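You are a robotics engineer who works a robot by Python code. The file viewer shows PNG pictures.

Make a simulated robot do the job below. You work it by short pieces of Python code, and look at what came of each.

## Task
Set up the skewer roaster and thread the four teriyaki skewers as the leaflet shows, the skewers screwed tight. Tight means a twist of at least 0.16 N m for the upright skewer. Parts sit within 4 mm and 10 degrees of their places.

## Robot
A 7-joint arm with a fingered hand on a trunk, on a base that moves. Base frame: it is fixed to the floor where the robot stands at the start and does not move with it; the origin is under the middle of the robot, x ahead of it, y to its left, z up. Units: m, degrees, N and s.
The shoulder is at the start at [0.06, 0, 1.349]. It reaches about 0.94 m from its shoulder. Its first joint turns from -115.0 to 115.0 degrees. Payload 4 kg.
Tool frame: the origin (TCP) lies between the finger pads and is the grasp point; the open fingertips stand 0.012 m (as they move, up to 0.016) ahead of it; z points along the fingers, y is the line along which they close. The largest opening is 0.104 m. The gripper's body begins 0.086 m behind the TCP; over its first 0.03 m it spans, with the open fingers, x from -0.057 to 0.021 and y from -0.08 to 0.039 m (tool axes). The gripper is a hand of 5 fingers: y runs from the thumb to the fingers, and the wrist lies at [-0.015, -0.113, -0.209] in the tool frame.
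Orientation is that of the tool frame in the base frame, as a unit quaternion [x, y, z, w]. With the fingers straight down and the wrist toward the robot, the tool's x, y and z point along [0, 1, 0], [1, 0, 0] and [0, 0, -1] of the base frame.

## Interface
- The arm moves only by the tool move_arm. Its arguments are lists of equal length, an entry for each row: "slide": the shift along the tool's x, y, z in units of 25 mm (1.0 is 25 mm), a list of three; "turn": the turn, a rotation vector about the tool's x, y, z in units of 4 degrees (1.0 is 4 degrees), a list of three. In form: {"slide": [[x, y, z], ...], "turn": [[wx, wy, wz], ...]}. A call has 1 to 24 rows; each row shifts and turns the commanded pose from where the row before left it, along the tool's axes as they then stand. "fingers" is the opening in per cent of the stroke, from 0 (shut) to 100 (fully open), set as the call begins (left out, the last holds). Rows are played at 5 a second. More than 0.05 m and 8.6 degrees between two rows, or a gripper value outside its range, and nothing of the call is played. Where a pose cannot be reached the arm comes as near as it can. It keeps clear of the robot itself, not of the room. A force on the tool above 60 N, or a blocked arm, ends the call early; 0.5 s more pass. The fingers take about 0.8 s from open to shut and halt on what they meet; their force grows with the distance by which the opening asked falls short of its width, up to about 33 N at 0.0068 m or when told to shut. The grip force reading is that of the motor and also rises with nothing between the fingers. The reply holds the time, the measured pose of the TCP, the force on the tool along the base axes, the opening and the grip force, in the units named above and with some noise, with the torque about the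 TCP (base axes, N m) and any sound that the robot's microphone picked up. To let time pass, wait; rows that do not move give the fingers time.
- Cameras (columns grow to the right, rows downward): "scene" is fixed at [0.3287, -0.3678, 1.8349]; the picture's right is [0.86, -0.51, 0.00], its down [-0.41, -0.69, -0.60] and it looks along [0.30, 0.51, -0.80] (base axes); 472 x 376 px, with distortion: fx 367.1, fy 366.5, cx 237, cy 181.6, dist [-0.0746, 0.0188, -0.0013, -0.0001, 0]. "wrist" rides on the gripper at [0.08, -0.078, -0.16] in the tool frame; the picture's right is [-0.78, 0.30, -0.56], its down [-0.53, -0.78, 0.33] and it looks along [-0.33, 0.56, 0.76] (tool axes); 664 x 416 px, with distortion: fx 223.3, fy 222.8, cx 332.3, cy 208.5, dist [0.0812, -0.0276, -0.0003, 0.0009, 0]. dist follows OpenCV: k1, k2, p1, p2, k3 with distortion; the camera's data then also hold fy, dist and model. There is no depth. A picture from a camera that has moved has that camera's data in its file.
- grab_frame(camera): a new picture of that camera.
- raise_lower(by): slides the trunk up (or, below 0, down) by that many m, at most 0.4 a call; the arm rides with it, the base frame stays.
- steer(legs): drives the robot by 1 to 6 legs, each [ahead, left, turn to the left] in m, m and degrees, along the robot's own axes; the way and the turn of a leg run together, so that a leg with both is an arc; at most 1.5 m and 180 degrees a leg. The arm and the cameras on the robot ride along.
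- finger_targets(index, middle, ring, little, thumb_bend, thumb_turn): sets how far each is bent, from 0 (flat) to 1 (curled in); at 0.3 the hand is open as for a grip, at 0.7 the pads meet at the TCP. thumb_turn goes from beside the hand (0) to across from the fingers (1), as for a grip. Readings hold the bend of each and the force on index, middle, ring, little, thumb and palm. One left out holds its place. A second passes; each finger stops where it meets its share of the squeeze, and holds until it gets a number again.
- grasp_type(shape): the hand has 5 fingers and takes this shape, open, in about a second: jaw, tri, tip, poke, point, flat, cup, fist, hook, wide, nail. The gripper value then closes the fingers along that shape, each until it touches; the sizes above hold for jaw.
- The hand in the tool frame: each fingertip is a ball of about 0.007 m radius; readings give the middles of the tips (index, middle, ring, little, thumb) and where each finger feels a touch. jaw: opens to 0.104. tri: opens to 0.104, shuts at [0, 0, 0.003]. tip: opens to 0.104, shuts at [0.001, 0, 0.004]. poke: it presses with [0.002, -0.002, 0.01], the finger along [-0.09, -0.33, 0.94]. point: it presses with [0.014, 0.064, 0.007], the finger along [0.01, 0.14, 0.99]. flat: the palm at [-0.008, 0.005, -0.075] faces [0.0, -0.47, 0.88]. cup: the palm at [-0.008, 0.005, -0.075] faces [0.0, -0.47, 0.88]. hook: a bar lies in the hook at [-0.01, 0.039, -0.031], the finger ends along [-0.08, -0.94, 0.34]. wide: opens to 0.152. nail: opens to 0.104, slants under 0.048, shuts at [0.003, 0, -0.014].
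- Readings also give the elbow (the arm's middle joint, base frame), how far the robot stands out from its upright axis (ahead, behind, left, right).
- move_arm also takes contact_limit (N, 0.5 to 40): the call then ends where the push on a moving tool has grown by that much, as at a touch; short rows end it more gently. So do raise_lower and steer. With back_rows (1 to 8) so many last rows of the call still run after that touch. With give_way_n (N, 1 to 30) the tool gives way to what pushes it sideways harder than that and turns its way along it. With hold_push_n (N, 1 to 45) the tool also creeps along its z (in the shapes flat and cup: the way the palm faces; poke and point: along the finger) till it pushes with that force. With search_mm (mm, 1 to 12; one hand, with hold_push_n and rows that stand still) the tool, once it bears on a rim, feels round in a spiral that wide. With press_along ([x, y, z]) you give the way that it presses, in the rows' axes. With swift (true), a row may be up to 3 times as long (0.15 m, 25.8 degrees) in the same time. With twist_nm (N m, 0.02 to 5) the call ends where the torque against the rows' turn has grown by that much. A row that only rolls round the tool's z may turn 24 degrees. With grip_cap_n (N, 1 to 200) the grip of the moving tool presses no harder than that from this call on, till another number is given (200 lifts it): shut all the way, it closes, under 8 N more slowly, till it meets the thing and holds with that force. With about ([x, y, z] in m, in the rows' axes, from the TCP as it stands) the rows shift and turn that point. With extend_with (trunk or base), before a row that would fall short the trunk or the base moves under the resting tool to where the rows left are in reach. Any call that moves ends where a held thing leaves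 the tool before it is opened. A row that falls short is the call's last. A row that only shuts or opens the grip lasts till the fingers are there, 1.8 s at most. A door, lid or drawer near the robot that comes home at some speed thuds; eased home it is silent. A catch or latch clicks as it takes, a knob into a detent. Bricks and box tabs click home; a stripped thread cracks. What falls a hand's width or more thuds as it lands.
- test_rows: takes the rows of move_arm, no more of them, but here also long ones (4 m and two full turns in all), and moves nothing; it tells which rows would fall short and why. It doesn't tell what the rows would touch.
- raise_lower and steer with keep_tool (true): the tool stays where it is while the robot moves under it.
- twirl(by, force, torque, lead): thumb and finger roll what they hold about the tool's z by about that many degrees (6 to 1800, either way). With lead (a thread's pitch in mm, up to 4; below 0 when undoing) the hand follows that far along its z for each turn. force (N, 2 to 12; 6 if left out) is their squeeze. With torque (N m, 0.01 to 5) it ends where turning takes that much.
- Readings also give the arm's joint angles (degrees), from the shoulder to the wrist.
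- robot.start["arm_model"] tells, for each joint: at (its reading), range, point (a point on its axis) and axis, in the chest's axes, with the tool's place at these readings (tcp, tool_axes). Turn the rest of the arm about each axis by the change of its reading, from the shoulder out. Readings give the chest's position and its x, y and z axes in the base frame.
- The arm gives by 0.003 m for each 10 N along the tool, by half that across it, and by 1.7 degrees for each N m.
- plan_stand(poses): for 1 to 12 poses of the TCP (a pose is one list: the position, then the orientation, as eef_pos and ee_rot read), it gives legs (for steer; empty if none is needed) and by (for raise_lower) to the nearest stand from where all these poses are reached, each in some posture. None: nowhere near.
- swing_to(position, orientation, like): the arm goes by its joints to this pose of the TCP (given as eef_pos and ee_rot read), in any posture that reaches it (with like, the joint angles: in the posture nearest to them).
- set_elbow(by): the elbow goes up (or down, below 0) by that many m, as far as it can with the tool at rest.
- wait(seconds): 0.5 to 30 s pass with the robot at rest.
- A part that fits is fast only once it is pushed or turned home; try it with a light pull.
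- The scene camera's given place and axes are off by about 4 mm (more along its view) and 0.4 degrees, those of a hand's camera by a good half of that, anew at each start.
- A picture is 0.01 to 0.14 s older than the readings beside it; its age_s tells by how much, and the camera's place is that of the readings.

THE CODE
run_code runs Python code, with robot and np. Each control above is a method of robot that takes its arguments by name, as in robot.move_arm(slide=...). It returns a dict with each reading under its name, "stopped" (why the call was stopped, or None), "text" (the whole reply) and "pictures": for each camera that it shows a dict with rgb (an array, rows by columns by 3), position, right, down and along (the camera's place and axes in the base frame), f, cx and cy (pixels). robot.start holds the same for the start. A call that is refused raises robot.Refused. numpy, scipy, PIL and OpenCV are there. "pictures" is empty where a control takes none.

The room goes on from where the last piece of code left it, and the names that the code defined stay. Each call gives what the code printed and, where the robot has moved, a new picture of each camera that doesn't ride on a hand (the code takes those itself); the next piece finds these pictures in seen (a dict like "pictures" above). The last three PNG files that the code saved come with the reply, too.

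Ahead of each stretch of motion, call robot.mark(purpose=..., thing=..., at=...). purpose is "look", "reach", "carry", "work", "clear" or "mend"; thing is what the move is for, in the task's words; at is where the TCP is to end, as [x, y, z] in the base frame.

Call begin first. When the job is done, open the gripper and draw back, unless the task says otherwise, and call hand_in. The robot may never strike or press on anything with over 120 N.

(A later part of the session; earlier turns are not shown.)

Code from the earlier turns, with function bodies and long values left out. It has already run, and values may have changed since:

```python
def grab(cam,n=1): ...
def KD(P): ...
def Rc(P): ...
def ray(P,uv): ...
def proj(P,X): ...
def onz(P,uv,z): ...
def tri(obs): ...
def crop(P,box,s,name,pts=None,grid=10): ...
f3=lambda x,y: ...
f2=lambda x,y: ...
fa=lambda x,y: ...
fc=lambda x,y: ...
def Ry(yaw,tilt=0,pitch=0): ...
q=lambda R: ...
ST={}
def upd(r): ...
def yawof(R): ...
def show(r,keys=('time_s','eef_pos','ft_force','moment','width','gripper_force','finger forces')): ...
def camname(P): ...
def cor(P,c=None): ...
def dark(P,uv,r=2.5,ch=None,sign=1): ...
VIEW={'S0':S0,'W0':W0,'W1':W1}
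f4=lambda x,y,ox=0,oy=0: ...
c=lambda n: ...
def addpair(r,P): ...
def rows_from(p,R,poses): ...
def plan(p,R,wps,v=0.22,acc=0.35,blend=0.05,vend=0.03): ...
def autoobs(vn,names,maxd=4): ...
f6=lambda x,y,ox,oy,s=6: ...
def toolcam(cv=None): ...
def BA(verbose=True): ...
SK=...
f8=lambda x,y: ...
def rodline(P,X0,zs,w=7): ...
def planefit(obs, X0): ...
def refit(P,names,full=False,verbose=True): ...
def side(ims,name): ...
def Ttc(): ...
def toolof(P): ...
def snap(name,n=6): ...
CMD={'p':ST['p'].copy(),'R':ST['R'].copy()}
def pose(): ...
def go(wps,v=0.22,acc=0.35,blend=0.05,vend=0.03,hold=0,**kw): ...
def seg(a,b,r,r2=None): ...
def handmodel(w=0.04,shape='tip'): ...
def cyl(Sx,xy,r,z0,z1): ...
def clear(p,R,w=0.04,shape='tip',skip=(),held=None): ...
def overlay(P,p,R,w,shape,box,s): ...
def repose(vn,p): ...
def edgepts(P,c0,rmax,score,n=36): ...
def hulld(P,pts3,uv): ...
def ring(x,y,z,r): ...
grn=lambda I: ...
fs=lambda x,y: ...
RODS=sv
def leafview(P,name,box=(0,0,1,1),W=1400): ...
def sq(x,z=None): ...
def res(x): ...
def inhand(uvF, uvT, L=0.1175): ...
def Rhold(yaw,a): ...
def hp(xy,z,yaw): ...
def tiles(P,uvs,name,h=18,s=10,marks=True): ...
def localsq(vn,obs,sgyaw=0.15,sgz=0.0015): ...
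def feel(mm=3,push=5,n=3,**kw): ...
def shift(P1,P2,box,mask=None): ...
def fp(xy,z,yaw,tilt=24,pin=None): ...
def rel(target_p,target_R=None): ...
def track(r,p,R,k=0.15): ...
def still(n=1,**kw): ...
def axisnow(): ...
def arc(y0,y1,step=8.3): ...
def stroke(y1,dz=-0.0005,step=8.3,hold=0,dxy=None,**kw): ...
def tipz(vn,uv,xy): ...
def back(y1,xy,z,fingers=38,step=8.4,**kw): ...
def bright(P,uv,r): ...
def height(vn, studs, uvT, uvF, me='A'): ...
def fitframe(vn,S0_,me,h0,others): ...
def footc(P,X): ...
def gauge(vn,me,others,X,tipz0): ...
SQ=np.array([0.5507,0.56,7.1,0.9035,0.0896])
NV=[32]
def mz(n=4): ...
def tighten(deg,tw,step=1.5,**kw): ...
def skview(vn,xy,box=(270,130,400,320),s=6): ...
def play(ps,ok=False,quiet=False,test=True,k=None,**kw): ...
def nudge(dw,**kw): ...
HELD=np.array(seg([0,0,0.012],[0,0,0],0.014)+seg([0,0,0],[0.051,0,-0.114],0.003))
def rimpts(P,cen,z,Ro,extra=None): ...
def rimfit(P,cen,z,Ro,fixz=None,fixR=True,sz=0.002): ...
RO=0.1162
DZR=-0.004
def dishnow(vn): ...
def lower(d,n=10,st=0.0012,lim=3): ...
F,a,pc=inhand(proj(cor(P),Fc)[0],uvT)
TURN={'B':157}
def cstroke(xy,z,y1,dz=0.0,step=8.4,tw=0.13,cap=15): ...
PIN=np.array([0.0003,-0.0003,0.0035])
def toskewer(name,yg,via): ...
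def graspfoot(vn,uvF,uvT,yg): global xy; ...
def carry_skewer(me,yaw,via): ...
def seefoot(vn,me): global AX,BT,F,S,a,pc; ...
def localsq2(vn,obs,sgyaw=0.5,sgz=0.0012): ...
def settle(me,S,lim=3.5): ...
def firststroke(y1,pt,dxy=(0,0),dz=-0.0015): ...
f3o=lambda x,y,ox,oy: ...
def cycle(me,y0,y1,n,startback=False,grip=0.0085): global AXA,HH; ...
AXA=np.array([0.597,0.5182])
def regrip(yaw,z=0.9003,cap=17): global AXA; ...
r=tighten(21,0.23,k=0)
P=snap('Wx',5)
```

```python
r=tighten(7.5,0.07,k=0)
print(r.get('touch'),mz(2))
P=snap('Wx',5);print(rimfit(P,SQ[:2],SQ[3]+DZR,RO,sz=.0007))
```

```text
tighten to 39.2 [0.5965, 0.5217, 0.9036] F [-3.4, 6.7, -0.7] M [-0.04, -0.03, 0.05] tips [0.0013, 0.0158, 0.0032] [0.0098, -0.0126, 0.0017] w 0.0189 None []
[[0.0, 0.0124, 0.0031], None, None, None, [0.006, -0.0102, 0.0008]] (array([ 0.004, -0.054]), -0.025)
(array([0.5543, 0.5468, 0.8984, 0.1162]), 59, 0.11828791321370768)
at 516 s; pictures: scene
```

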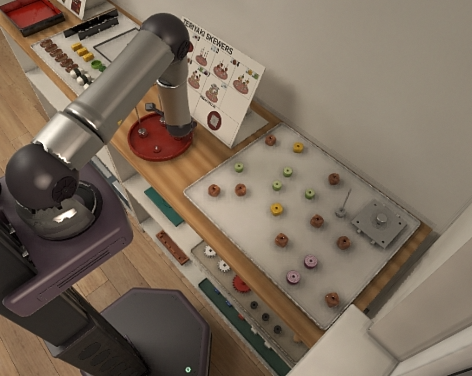

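```python
robot.mark(purpose='mend',thing='skewer roaster',at=[0.603,0.511,0.904])
r=still(1,fingers=42,k=0.7)
P=snap('Wx',6);x=rimfit(P,[0.5543,0.5468],SQ[3]+DZR,RO,sz=.0007)[0];print(x)
crop(P,(100,100,440,416),4,'a.png',grid=20)
```

```text
at [0.5983, 0.5206, 0.9038] err [ 1.8 -1.1  0.2] rot [ 0.17  0.22 -0.3 ] F [0.74, -2.29, 1.2] w 0.0459 ff [0.0, 3.0, 0.0, 0.1, 0.1, 0.1]  
[0.5545 0.546  0.8984 0.1162]
at 518 s; pictures: scene, a.png
```

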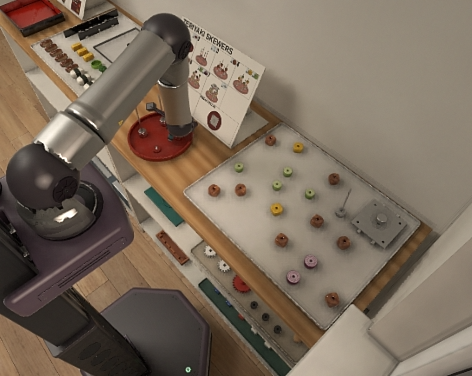

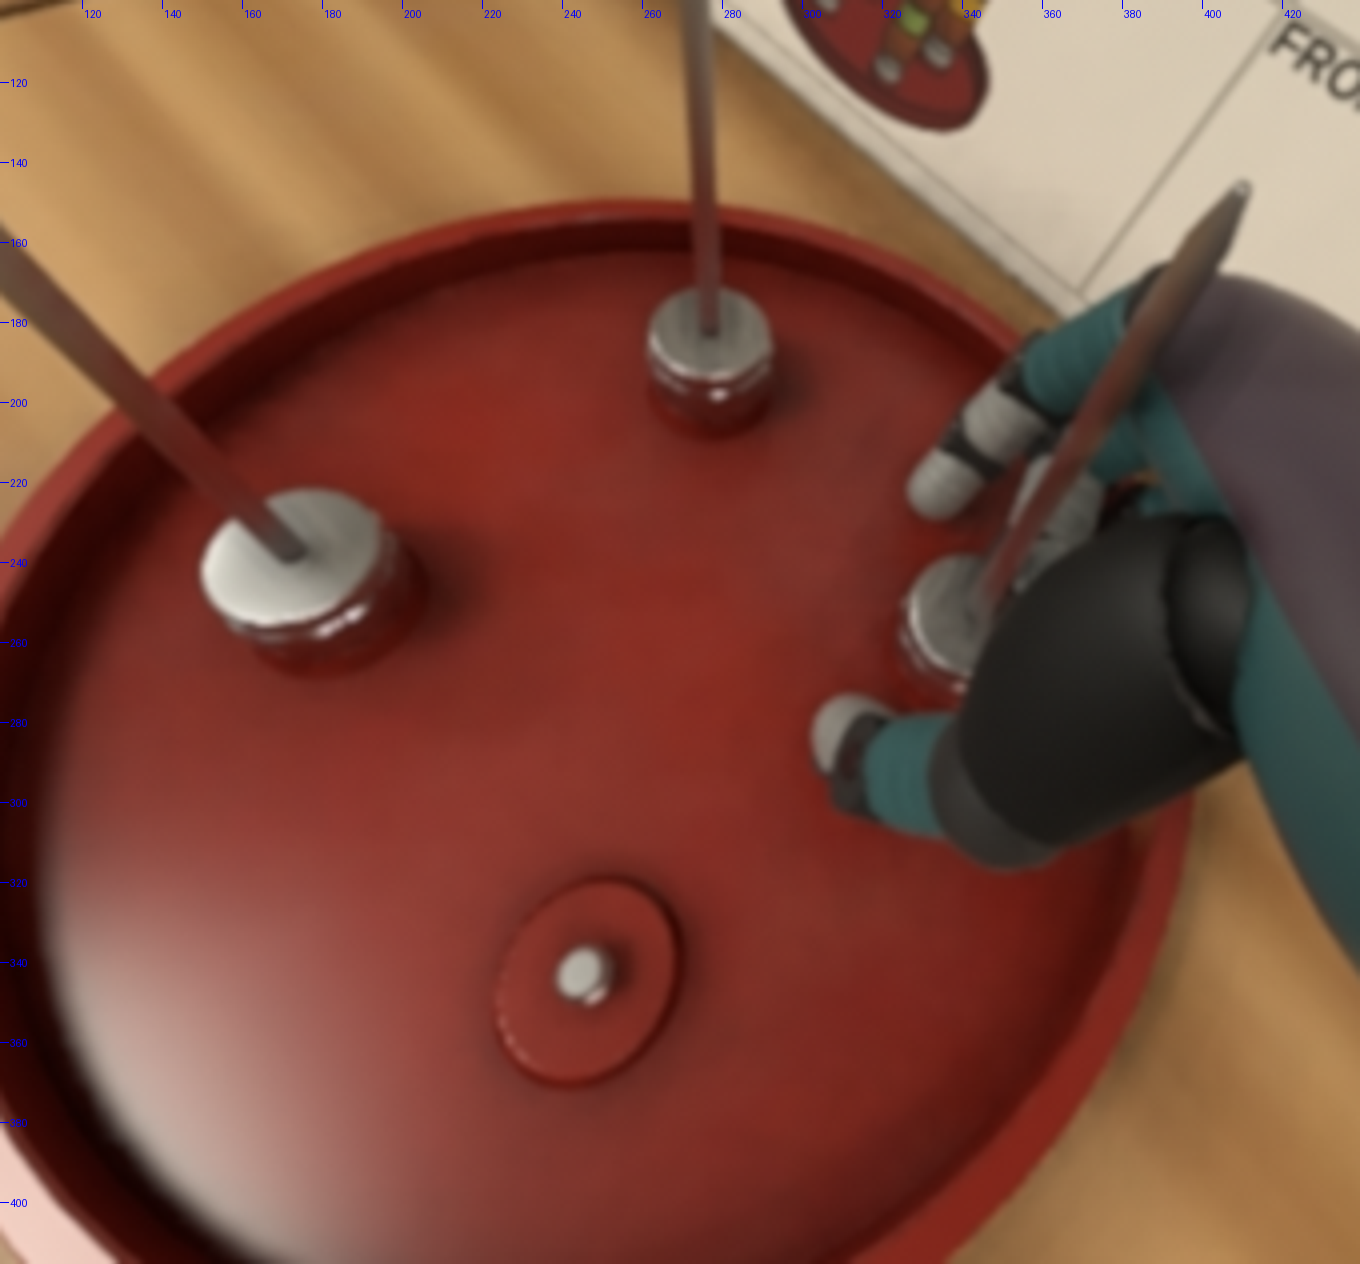

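```python
SQ[:2]=[0.5545,0.546]
S,x=localsq2('Wx',[('D',0,f4(581,973,100,100)),('A',0.0075,f4(710,333,100,100)),('B',0.0075,f4(292,553,100,100))],sgyaw=20);print(S)
SQ[:3]=x[:3];STUD=sq(SQ)
for n in 'ABC': RODS[n]=(STUD[n][:2],0.8945,1.029)
AXA=STUD['C'][:2].copy();yg=30
p,R=pose();y0=yawof(R)
robot.mark(purpose='reach',thing='skewer',at=[*map(float,SK['s4']),0.90])
ps=plan(p,R,[fp(AXA,0.912,y0)+(0.006,),fp(AXA,1.07,y0)+(0.025,),([0.66,0.24,1.12],None),fp(SK['s4'],1.07,yg)+(0.03,),fp(SK['s4'],1.0,yg),fp(SK['s4'],0.925,yg)],v=0.245,acc=0.42)
cl=[clear(a_,b_,0.04,skip=('Af','Bf','Cf','Df'))[0] for a_,b_ in ps];print(len(ps),cl)
play(ps,test='only')
print('D',[(y,clear(*fp(STUD['D'],0.9,y),w=0.04)[0]) for y in list(range(-95,-70,5))+list(range(45,70,5))])
```

```text
[0.5544 0.5454 9.8369 0.9033] [-0.5  0.  -0.  -1.1  0.6  0.8 -0.  -0.2]
{'A': array([0.5909, 0.5972, 0.9033]), 'B': array([0.5026, 0.5819, 0.9033]), 'C': array([0.6062, 0.509 , 0.9033]), 'D': array([0.5179, 0.4936, 0.9033])}
22 [(6, 'C'), (10, 'C'), (10, 'C'), (17, 'C'), (40, 'C'), (65, 'C'), (105, 'C'), (150, 'C'), (168, 'leaflet'), (183, 'leaflet'), (194, 'c3'), (189, 'c3'), (189, 's4'), (147, 's4'), (109, 's4'), (80, 's4'), (66, 's4'), (38, 's4'), (13, 's4'), (10, 's4'), (10, 's4'), (10, 's4')]
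22 would fall short: row 21 (row 21: joint 4 at its end (1 is at the shoulder); short by 0.027 m and 0.0 degrees; the last pose is in reach with the trunk moved by -0.05 m; with extend_with the robot looks for a place from which the rows are in reach)
D [(-95, (11, 'B')), (-90, (18, 'B')), (-85, (26, 'B')), (-80, (33, 'Bf')), (-75, (34, 'Bf')), (45, (21, 'Cf')), (50, (17, 'Cf')), (55, (13, 'Cf')), (60, (9, 'Cf')), (65, (7, 'Cf'))]
at 518 s; pictures: scene
```

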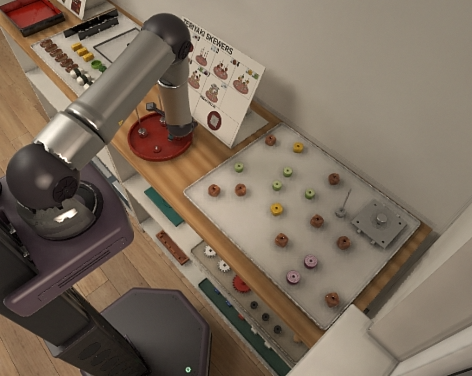

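```python
yg=-12
ps=plan(p,R,[fp(AXA,0.912,y0)+(0.006,),fp(AXA,1.07,y0)+(0.025,),([0.66,0.24,1.12],None),fp(SK['s4'],1.07,yg)+(0.03,),fp(SK['s4'],1.0,yg),fp(SK['s4'],0.925,yg)],v=0.245,acc=0.42)
cl=[clear(a_,b_,0.04,skip=('Af','Bf','Cf','Df'))[0] for a_,b_ in ps];print(len(ps),min(cl[1:]))
t=play(ps+[fp(SK['s4'],0.897,yg)],test='only')
assert 'every row is in reach' in t['text']
r=play(ps,fingers=38)
skview('W100',SK['s4']).save('a.png')
```

```text
22 (10, 'C')
23 every row is in reach
  at [0.8947, -0.0329, 0.9355] err [-1.1 -4.4  7.4] rot [-0.42 -0.44  0.2 ] F [0.5, 0.0, 0.9] w 0.0426 ff [0.1, 0.0, 0.1, 0.0, 0.0, 0.0]
at 524 s; pictures: scene, a.png
```

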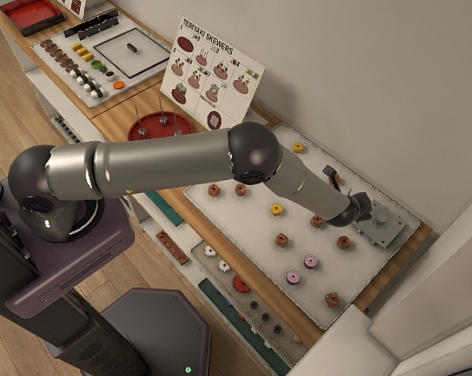

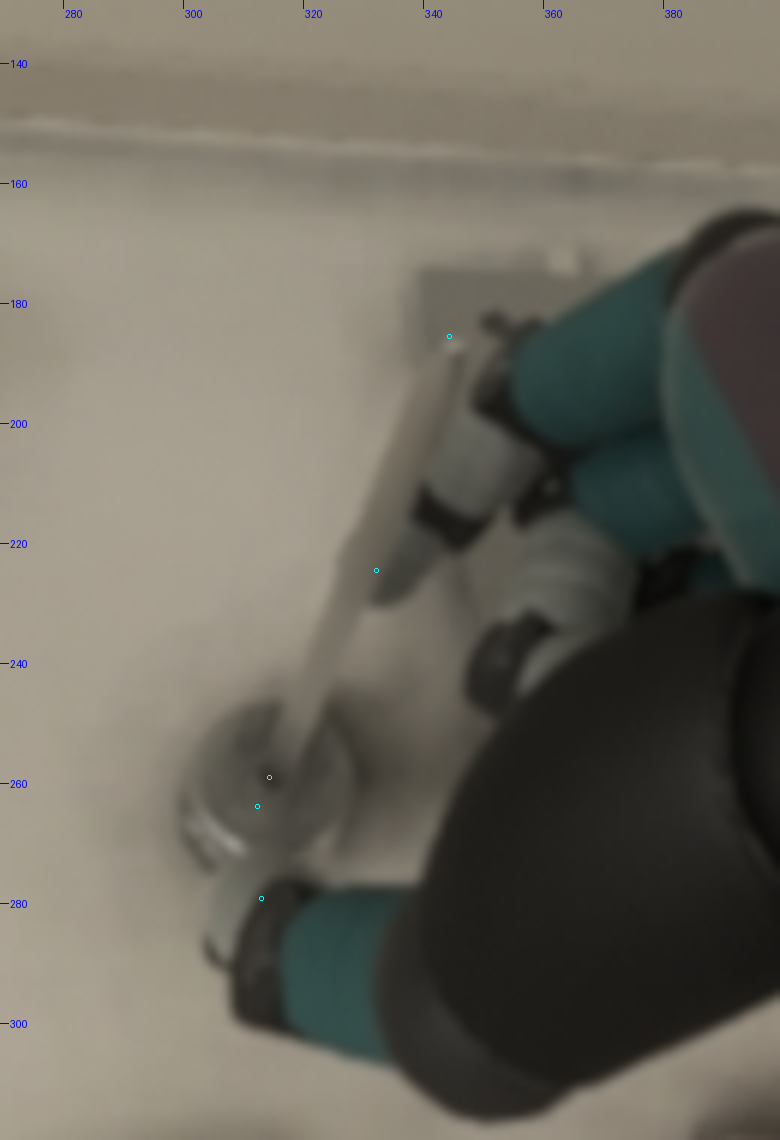

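```python
graspfoot('W100',f6(273,778,270,130),f6(454,343,270,130),yg)
```

```text
[ 0.8957 -0.0275  0.904 ] [ 0.8952 -0.0273  1.0215]
  at [0.8977, -0.028, 0.8998] err [ 2.3  1.1 -1.8] rot [-0.21  0.05  0.14] F [-0.6, -0.3, 0.1] w 0.0345 ff [0.0, 0.1, 0.0, 0.1, 0.0, 0.1]  
off [-0.0014 -0.002  -0.0006]
  at [0.8941, -0.0299, 0.8998] err [-0.3 -0.4 -1.1] rot [-0.21 -0.04  0.07] F [-0.4, 1.1, 0.5] w 0.0345 ff [0.1, 0.1, 0.0, 0.0, 0.0, 0.0]  
off [0.001  0.0011 0.0004]
  at [0.894, -0.0277, 0.901] err [-0.4  1.9  0.3] rot [-0.27 -0.1   0.04] F [0.09, -0.07, 0.3] w 0.0204 ff [14.1, 0.0, 0.0, 0.1, 13.5, 0.0]  
[[0.0001, 0.0184, 0.0043], [-0.0094, -0.0028, -0.0534], [-0.0252, -0.0074, -0.0605], [-0.0353, -0.0079, -0.066], [-0.0004, -0.0176, 0.0028]] [[-0.0007, 0.0152, 0.0049], None, None, None, [-0.0001, -0.0125, 0.0037]]
at 528 s; pictures: scene, a.png
```

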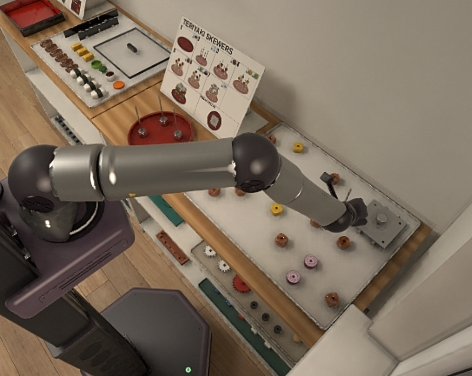

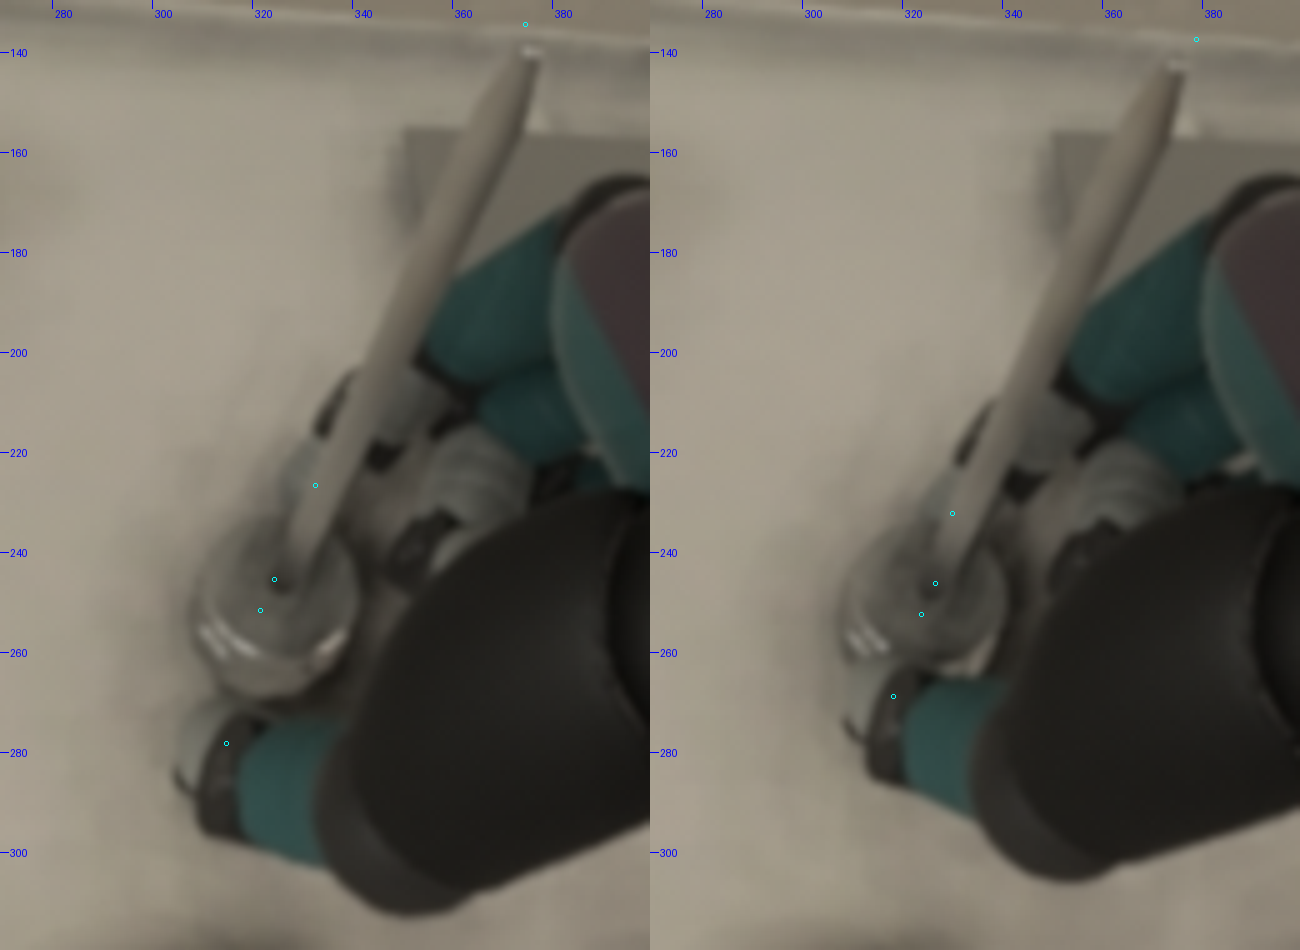

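```python
del RODS['s4']
def carry_skewer(me,yaw,via,zh=0.927):
    robot.mark(purpose='carry',thing='skewer',at=[*map(float,STUD[me][:2]),0.915])
    p,R=pose();Bq=STUD[me][:2];pin=np.array([0.001,-0.001,0.0035])
    ps=plan(p,R,[(p+[-0.005,0,0.08],R)]+[(v_,None) for v_ in via]+[fp(Bq+[-0.005,-0.012],0.975,yaw,pin=pin)+(0.035,),fp(Bq,zh,yaw,pin=pin)],blend=0.06,v=0.24,acc=0.35,vend=0.02)
    cl=[clear(a,b,0.028,held=HELD)[0] for a,b in ps];print(len(ps),cl)
    assert min(cl)[0]>=8
    r=play(ps);print(r['fingertips'],r.get('touch'),r['elbow'])
carry_skewer('D',52,[[0.60,0.25,1.0]])
seefoot('W101','D')
```

```text
19 [(22, 'plate'), (39, 'c5'), (52, 'c5'), (53, 'c5'), (65, 'c5'), (64, 'y2'), (63, 'y2'), (66, 'c3'), (58, 'c3'), (62, 'c3'), (61, 'c2'), (66, 'c2'), (91, 'c2'), (111, 'c2'), (71, 'C'), (44, 'C'), (32, 'C'), (24, 'C'), (21, 'C')]
  at [0.521, 0.4992, 0.9327] err [0.6 6.2 2.9] rot [ 0.23 -0.01 -0.24] F [0.1, -0.1, -1.3] w 0.02 ff [13.1, 0.0, 0.1, 0.0, 13.1, 0.0]  
[[0.0005, 0.0165, 0.0029], [-0.0076, -0.0026, -0.0592], [-0.0247, -0.0039, -0.0661], [-0.0364, -0.0057, -0.0699], [-0.0004, -0.0183, 0.0034]] [[-0.0002, 0.0137, 0.0034], None, None, None, [-0.0003, -0.0131, 0.0045]] [0.5607, 0.2045, 1.4351]
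   dish [0.5533 0.5467 0.8987] 52 0.15
F [ 0.0027 -0.0017 -0.0017] a [ 0.4302  0.0706 -0.9   ] world axis [0.0225 0.0678 0.9974] bottom [0.5185 0.4984 0.9199] stud [0.5168 0.4949 0.9027]
at 533 s; pictures: scene, a.png
```

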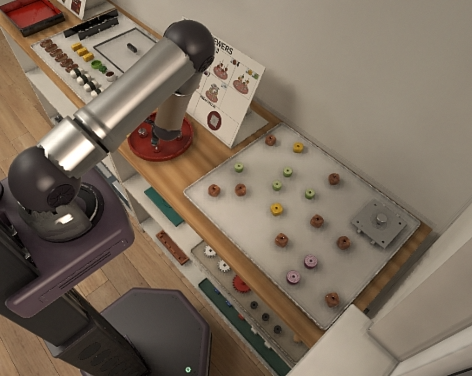

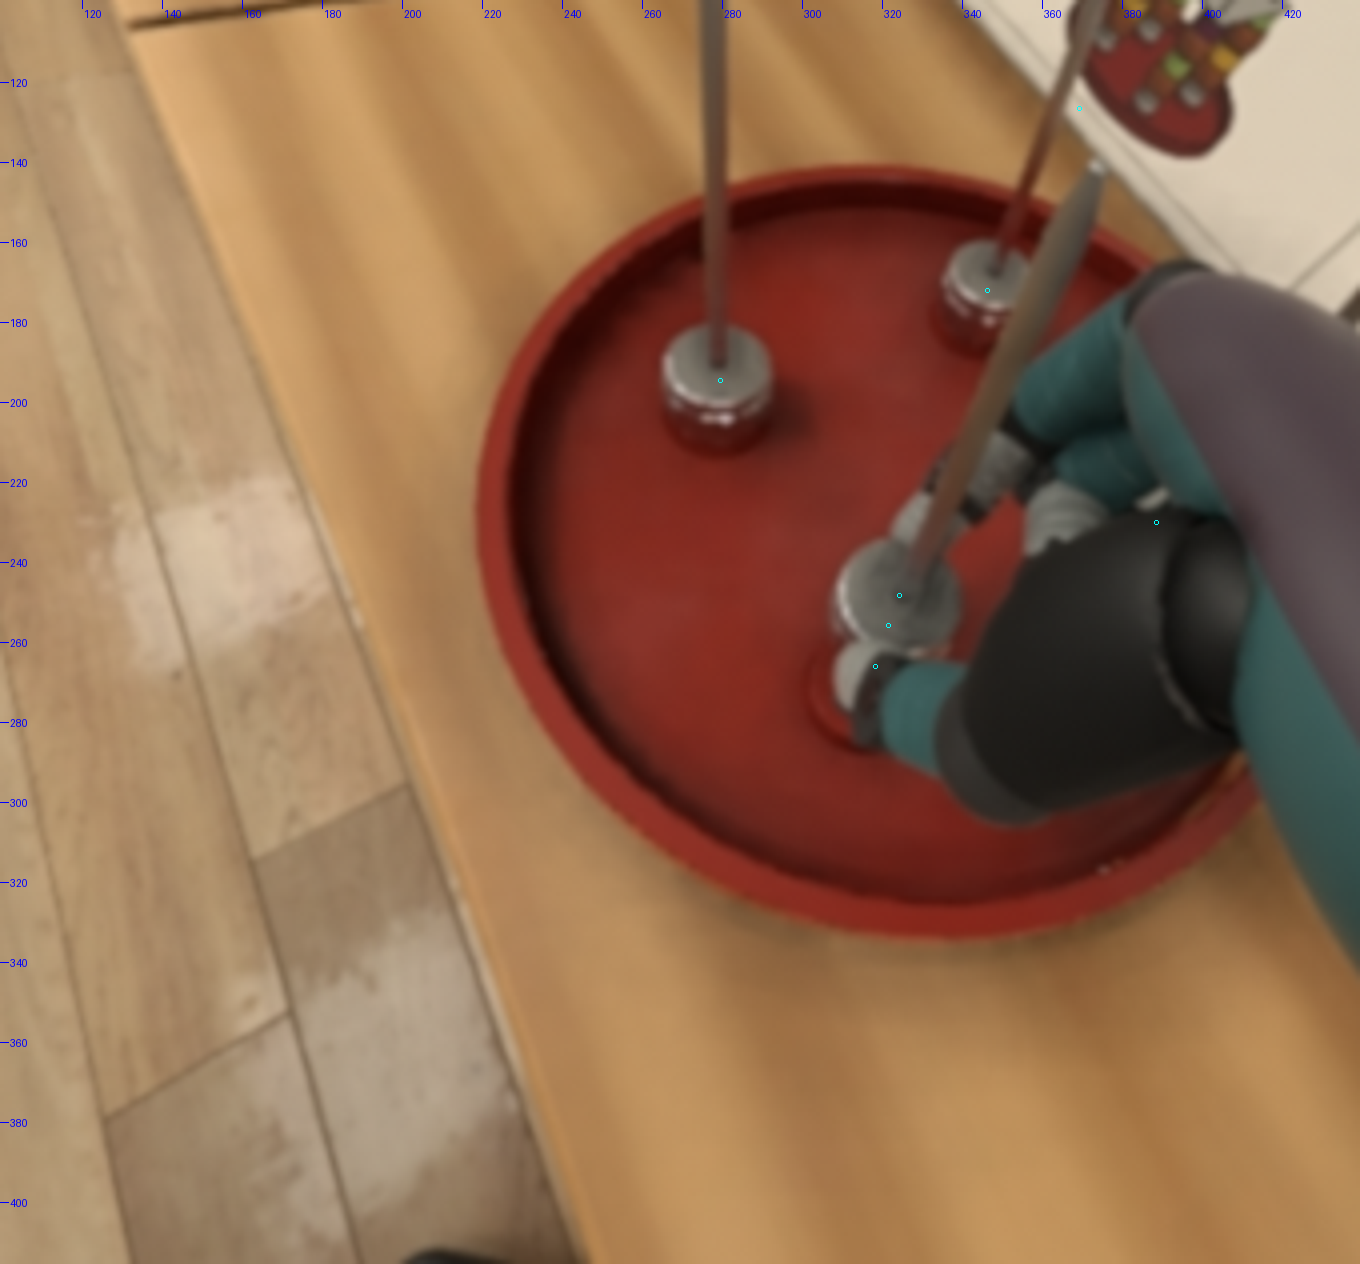

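```python
P=VIEW['W101'];p,R=toolof(P)
Fc=footc(P,p+R@F)[0];uvT=bright(P,f4(1097,165,100,100),2.0);print(uvT,f4(1097,165,100,100))
F,a,pc=inhand(proj(cor(P),Fc)[0],f4(1097,165,100,100));AX=a.copy();BT=F-a*0.0155+[0,0.0005,0];print(F,a,R@a)
S2_,x=localsq2('W101',[('B',0.0075,f4(718,364,100,100)),('A',0.0075,f4(992,272,100,100))],sgyaw=0.3);print(S2_['D'],S['D'])
Sm={'D':(S2_['D']+S['D'])/2}
p1=np.array([*Sm['D'][:2],Sm['D'][2]+0.007]);R1=Rhold(54,AX)
r=go([(p1-R1@BT,R1)],v=0.05,acc=0.12,vend=0.015,test=False,k=0.4)
P=snap('W102',6);S=dishnow('W102');Sm={'D':S['D']+(Sm['D']-dishnow('W101')['D'])};print(Sm,ST['p']+ST['R']@BT)
r=settle('D',Sm)
P=snap('W103',6);p,R=toolof(P);S=dishnow('W103')
crop(P,(100,100,440,416),4,'a.png',proj(cor(P),list(S.values())+[p+R@(BT+AX*h) for h in (0,0.0155,0.133)]),grid=20)
```

```text
[373.6629 141.0565] (373.875, 140.875)
[ 0.0027 -0.0016 -0.0016] [ 0.4032  0.0082 -0.9151] [ 0.0081 -0.0003  1.    ]
[0.5528 0.5464 9.9962 0.9036] [-0.1 -0.5  0.1  0.6  0.5  0.1]
[0.5164 0.4945 0.9036] [0.5168 0.4949 0.9027]
  at [0.5208, 0.4907, 0.9218] err [ 2.  -3.9 -1.4] rot [ 0.15  0.01 -0.12] F [0.6, 0.6, -0.3] w 0.02 ff [13.3, 0.0, 0.0, 0.0, 13.1, 0.0]  
   dish [0.5544 0.546  0.8984] 48 0.1
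   dish [0.5533 0.5467 0.8987] 52 0.15
{'D': array([0.5177, 0.494 , 0.9029])} [0.5187 0.4909 0.9088]
  at [0.5192, 0.4945, 0.9187] err [ 0.5 -1.7  8.4] rot [0.13 0.05 0.05] F [0.0, -1.5, 1.7] w 0.02 ff [12.3, 0.1, 0.0, 0.1, 14.2, 0.1] stopped in row 4: the force on the tool changed by as much as was asked; the commanded pose now lies on the row's line, as far along as the tool got 
bottom [0.517  0.4947 0.9057] stud [0.5177 0.494  0.9029]
   dish [0.5533 0.5478 0.8984] 49 0.1
at 535 s; pictures: scene, a.png
```

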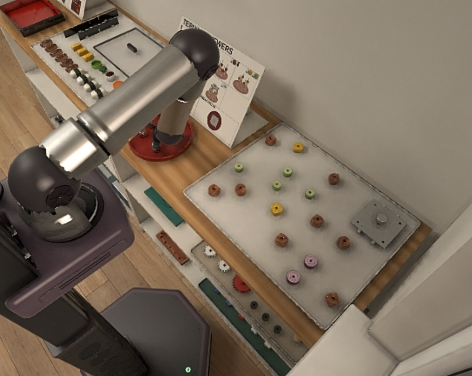

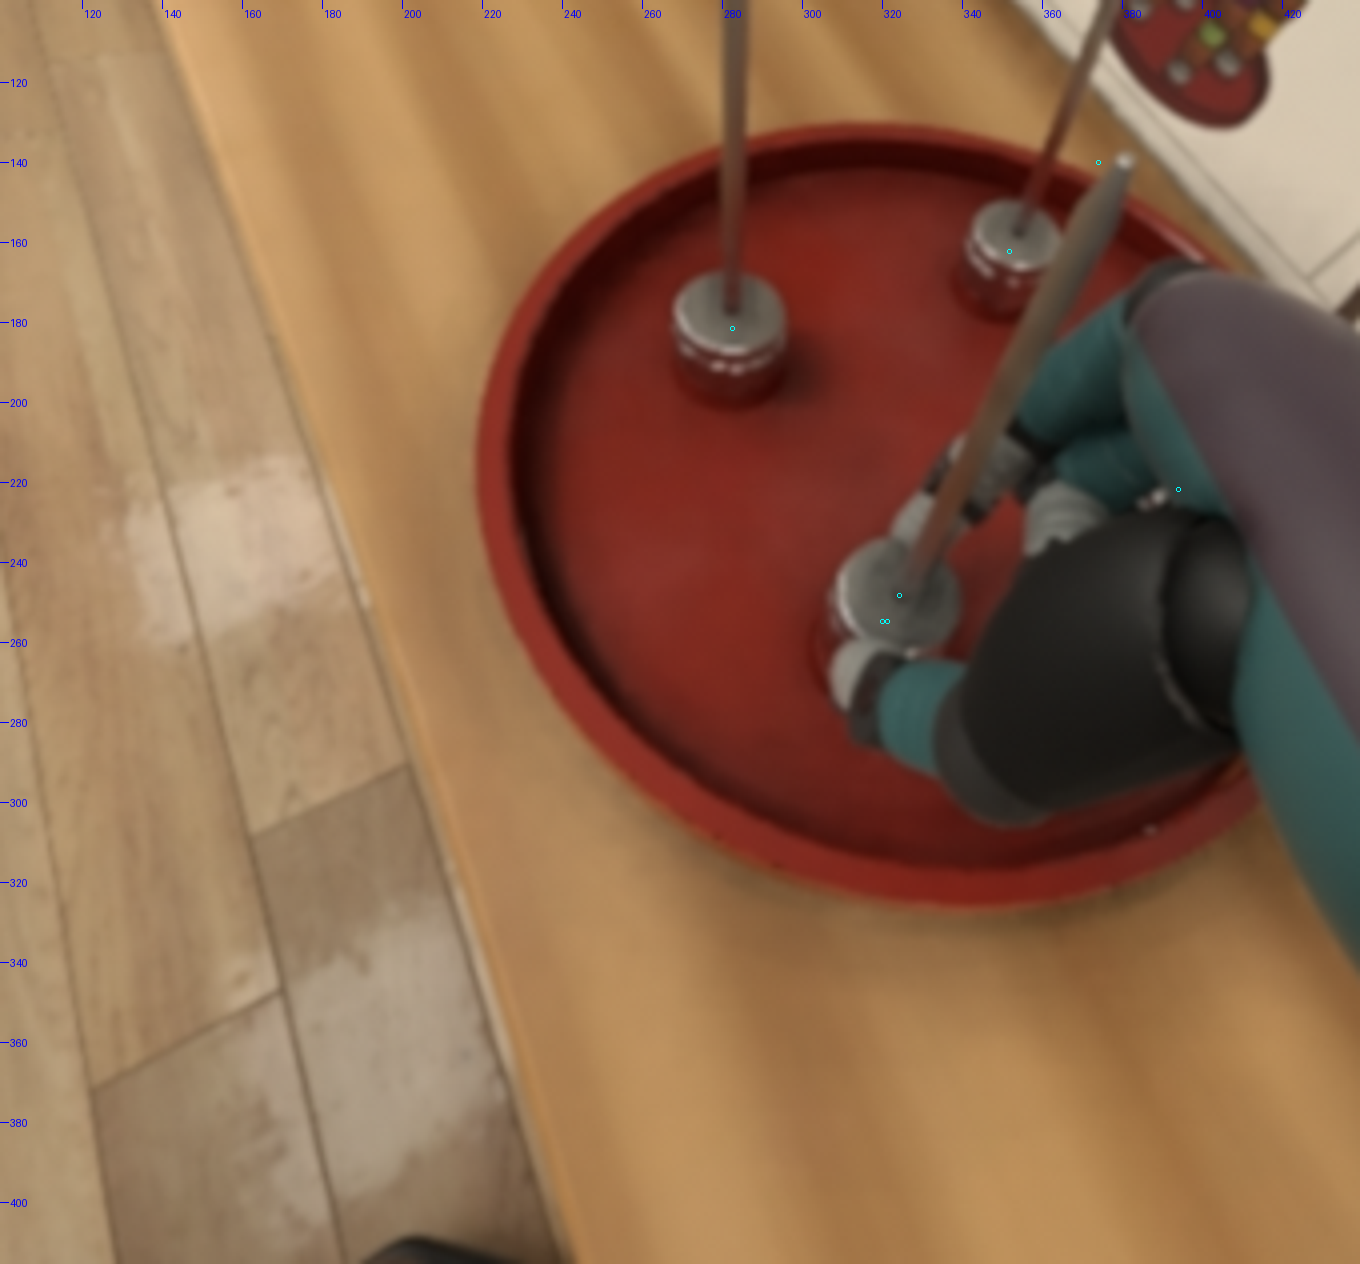

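```python
print(S['D'],p+R@BT)
p0,R0=pose();p1=p0+[-0.0006,0.0013,0.0008]
r=play([(p1,R0)]+[(p1-[0,0,0.001*i],R0) for i in range(1,8)],ok=True,contact_limit=4,test=False)
P=snap('W104',6);p,R=toolof(P);S=dishnow('W104');print(S['D'],p+R@BT)
crop(P,(200,100,440,340),4,'a.png',proj(cor(P),list(S.values())+[p+R@(BT+AX*h) for h in (0,0.0155,0.133)]),grid=20)
```

```text
[0.5168 0.496  0.9024] [0.517  0.4947 0.9057]
  at [0.5177, 0.4932, 0.918] err [-0.9 -2.6  5.5] rot [ 0. -0.  0.] F [-0.9, -1.2, 0.6] w 0.02 ff [12.1, 0.0, 0.1, 0.0, 14.0, 0.0] stopped in row 5: the force on the tool changed by as much as was asked; the commanded pose now lies on the row's line, as far along as the tool got 
   dish [0.5533 0.5444 0.8986] 52 0.11
[0.5169 0.4926 0.9026] [0.5156 0.4934 0.905 ]
at 537 s; pictures: scene, a.png
```

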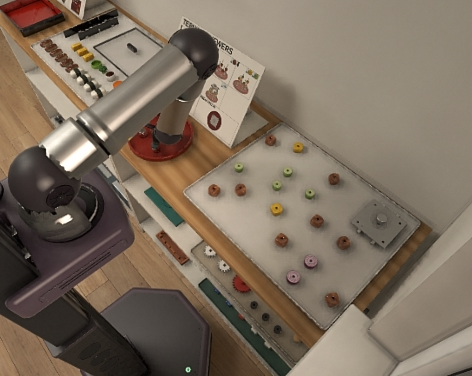

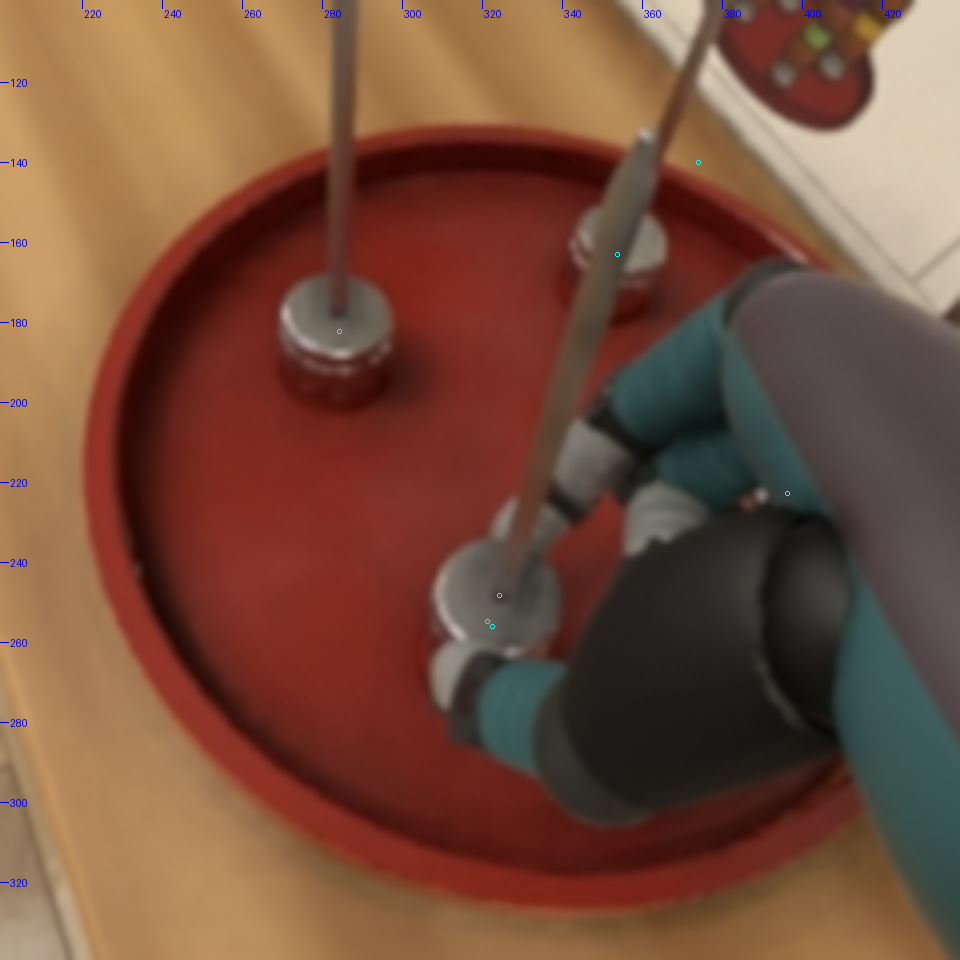

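```python
p0,R0=pose();d=np.array([0.0015,-0.0011,0])
r=play([(p0+d*t+[0,0,-z],R0) for t,z in ((0.2,0.0005),(0.45,0.001),(0.7,0.0015),(0.9,0.002),(1,0.003),(1,0.004),(1,0.004),(1,0.004))],ok=True,contact_limit=6,test=False,k=0)
P=snap('W105',6);p,R=toolof(P);S=dishnow('W105');print(S['D'],p+R@BT)
crop(P,(200,100,440,340),4,'a.png',proj(cor(P),list(S.values())+[p+R@(BT+AX*h) for h in (0,0.0155,0.133)]),grid=20)
```

```text
at [0.519, 0.4921, 0.9158] err [-0.2 -0.   1.8] rot [-0.33  0.08  0.1 ] F [-3.26, -2.03, 3.3] w 0.0208 ff [12.9, 0.0, 0.0, 0.0, 16.2, 0.0]  
   dish [0.5541 0.5449 0.8993] 51 0.14
[0.5176 0.4931 0.9033] [0.5168 0.4922 0.9028]
at 539 s; pictures: scene, a.png
```

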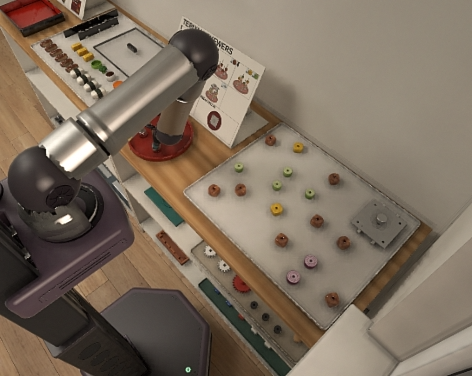

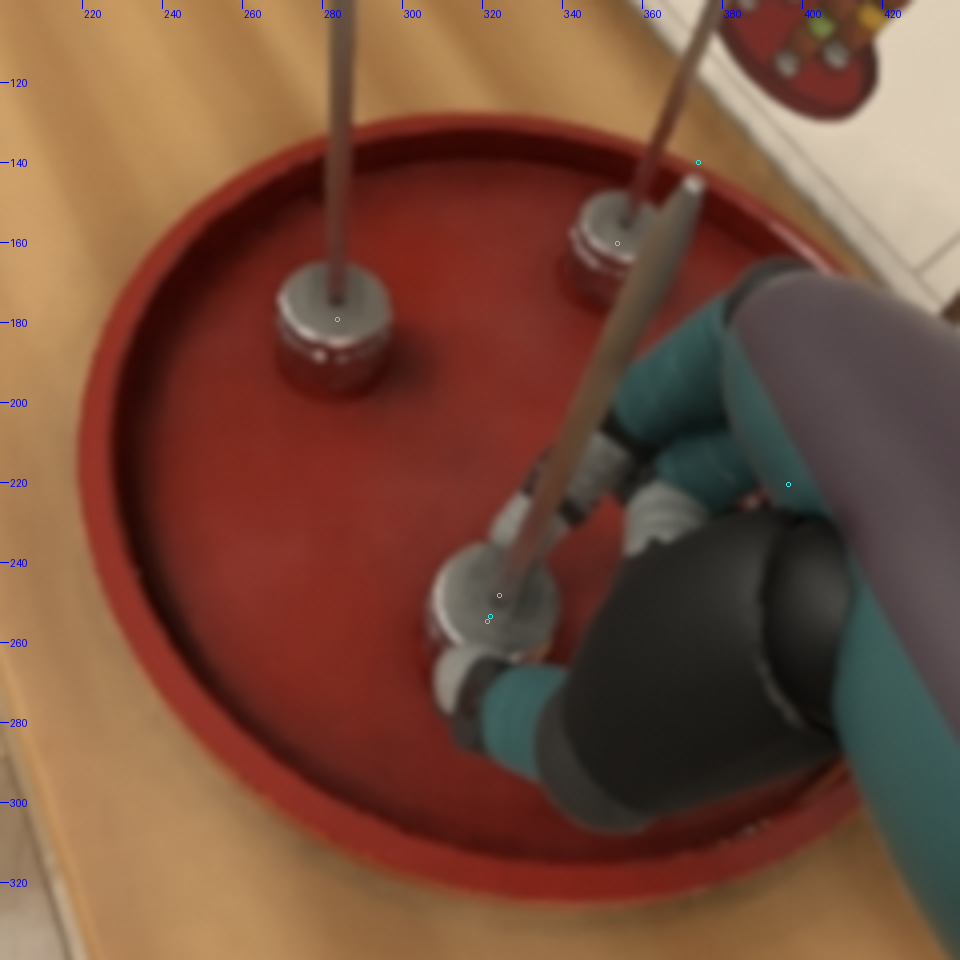

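```python
P=VIEW['W105'];p,R=toolof(P)
Fc=footc(P,p+R@F)[0];uvT=bright(P,f4(693,183,200,100),2.2)
F,a,pc=inhand(proj(cor(P),Fc)[0],uvT);print(F,a,R@a,p+R@F,tipz('W105',uvT,S['D'][:2]-[0.0002,0.0002]),S['D'])
robot.mark(purpose='work',thing='skewer',at=[0.517,0.493,0.91])
ME='D';CMD['p']=CMD['p']+[-0.0003,0,0]
pt=np.array([0.0003,-0.0005,0.0035]);cen=ST['p']+ST['R']@(F-a*0.006)
dxy=(cen-(pose()[0]+pose()[1]@pt))[:2];print(dxy)
r=firststroke(-90,pt,np.clip(dxy,-0.002,0.002),dz=0.0005)
P=snap('W106',5);p,R=toolof(P);S=dishnow('W106');Fc=footc(P,[*S['D'][:2],S['D'][2]+0.012])[0];print(Fc,S['D'])
crop(P,(130,100,440,400),3,'a.png',proj(cor(P),[S['D']+[0,0,h] for h in (0.012,0.1295)]),grid=20)
```

```text
[ 0.0029 -0.0027 -0.0016] [ 0.4004 -0.0096 -0.9163] [-0.0074 -0.0126  0.9999] [0.5157 0.4911 0.9184] (np.float64(1.0326999999999975), np.float64(0.511030123899353)) [0.5176 0.4931 0.9033]
[-0.0015 -0.0015]
(23, 'B')
  at [0.5134, 0.4943, 0.9161] err [-0.7  3.6  2.1] rot [-0.54  0.3   0.37] F [-0.2, 5.1, 0.6] w 0.0206 ff [10.7, 0.0, 0.1, 0.1, 16.3, 0.1]  
[0.02, 0.02, 0.03] [0.0012, 0.0163, 0.0024] [0.001, -0.0194, 0.003]
   dish [0.5546 0.5477 0.8996] 47 0.15
[0.5181 0.4956 0.9156] [0.5181 0.4959 0.9036]
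at 543 s; pictures: scene, a.png
```

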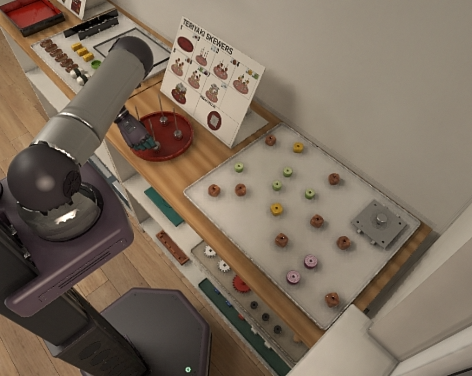

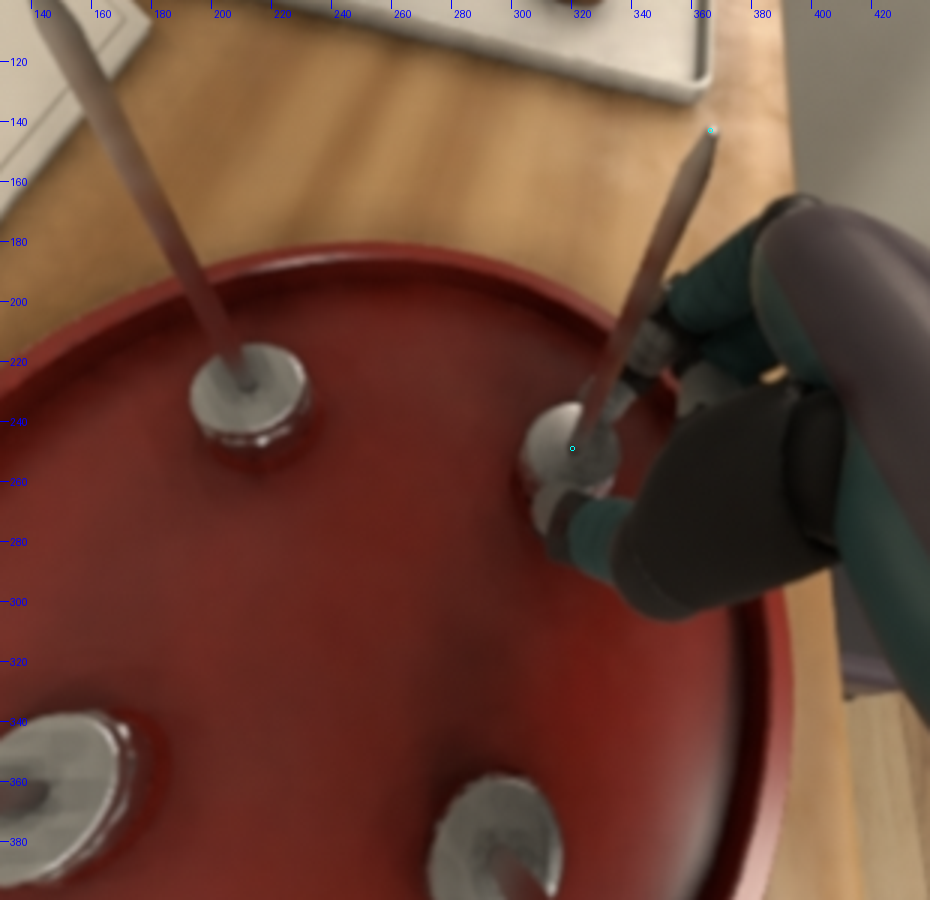

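```python
TURN['D']=144;NV[0]=110;SQ[:3]=[0.5540,0.5462,9.95];STUD=sq(SQ);AXA=np.array([0.5174,0.4942]);HH=0.1293
for n in 'ABC': RODS[n]=(STUD[n][:2],0.8945,1.029)
CMD['p']=CMD['p']+0.4*(ST['p']-CMD['p'])
r=cycle('D',56,-91,9,startback=True,grip=0.0095);print(TURN)
P=snap('Wx',5);crop(P,(130,100,440,400),3,'a.png',grid=20)
```

```text
axis [0.5158 0.4924] err [ 1.9 -1.5  1. ] dish [0.5532 0.5449 0.9   ] HH 0.1293 turned 144
  stroke to -91 [0.5112, 0.4931, 0.9097] F [-7.0, -0.2, -0.3] M [-0.04, 0.05, 0.02] tips [-0.0002, 0.0173, 0.0037] [0.0018, -0.0191, 0.0023] w 0.0201  
     end err [-3.9 -0.1  0.7] chest z 1.3425
   axis [0.5172 0.4942] err [1.4 1.4 2.1] dish [0.5544 0.5469 0.8998] HH 0.1288 turned 291
  stroke to -91 [0.5164, 0.4933, 0.9087] F [0.3, 3.1, -0.6] M [0.01, 0.01, 0.02] tips [0.0011, 0.0167, 0.0039] [0.0008, -0.0188, 0.0025] w 0.0215  
     end err [ 1.2 -0.2 -0.4] chest z 1.3432
   axis [0.5177 0.4933] err [0.7 0.4 0.7] dish [0.5553 0.5457 0.8991] HH 0.1283 turned 438
  stroke to -91 [0.5169, 0.4933, 0.9093] F [2.2, 2.1, 0.3] M [-0.01, -0.04, 0.02] tips [-0.0004, 0.0174, 0.004] [-0.0001, -0.0188, 0.0033] w 0.0213  
     end err [ 1.4 -0.   1.5] chest z 1.3424
   axis [0.518  0.4934] err [2.6 1.5 0.3] dish [0.5555 0.5458 0.8982] HH 0.1278 turned 585
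  stroke to -91 [0.5145, 0.4935, 0.909] F [-0.2, 1.3, 0.6] M [-0.04, 0.02, 0.0] tips [0.0002, 0.0167, 0.0038] [0.0009, -0.0186, 0.0023] w 0.022  
     end err [-1.3  0.2  2. ] chest z 1.3423
   axis [0.5166 0.4931] err [-2.8  0.1  1.5] dish [0.5542 0.5456 0.8986] HH 0.1273 turned 732
  stroke to -91 [0.5163, 0.4935, 0.9088] F [6.6, 2.2, 1.4] M [0.03, -0.02, 0.01] tips [0.0007, 0.018, 0.0047] [0.0019, -0.0188, 0.0028] w 0.0209  
     end err [0.9 0.4 1.6] chest z 1.3408
   axis [0.5181 0.4932] err [1.1 1.  1.1] dish [0.5556 0.5458 0.8987] HH 0.1267 turned 879
  stroke to -91 [0.5157, 0.4928, 0.9091] F [-0.4, -1.8, -0.7] M [0.03, 0.01, 0.05] tips [0.001, 0.0173, 0.0046] [-0.0016, -0.0197, 0.0033] w 0.0214  
     end err [-0.1 -0.2  2.6] chest z 1.341
   axis [0.5167 0.4944] err [0.  1.  1.9] dish [0.5541 0.5466 0.8982] HH 0.1262 turned 1026
  stroke to -91 [0.5158, 0.4941, 0.9081] F [-0.8, -0.3, 2.3] M [-0.04, -0.02, 0.04] tips [-0.0004, 0.0189, 0.0036] [0.0014, -0.0192, 0.0023] w 0.021  
     end err [0.3 0.6 1.7] chest z 1.3425
   axis [0.516  0.4934] err [0.2 0.8 1.9] dish [0.5536 0.5461 0.8992] HH 0.1257 turned 1173
  stroke to -91 [0.5163, 0.4935, 0.9069] F [1.5, -2.4, -0.1] M [-0.03, 0.0, 0.04] tips [0.0004, 0.0167, 0.0034] [0.0009, -0.0192, 0.0026] w 0.0228  
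     end err [1.3 0.2 1. ] chest z 1.3426
   axis [0.517  0.4933] err [0.7 1.3 2.7] dish [0.5544 0.5458 0.8998] HH 0.1252 turned 1319
{'B': np.float64(1463.5523364114717), 'C': np.float64(1510.819537515303), 'D': np.float64(1319.402274019442)}
at 635 s; pictures: scene, a.png
```

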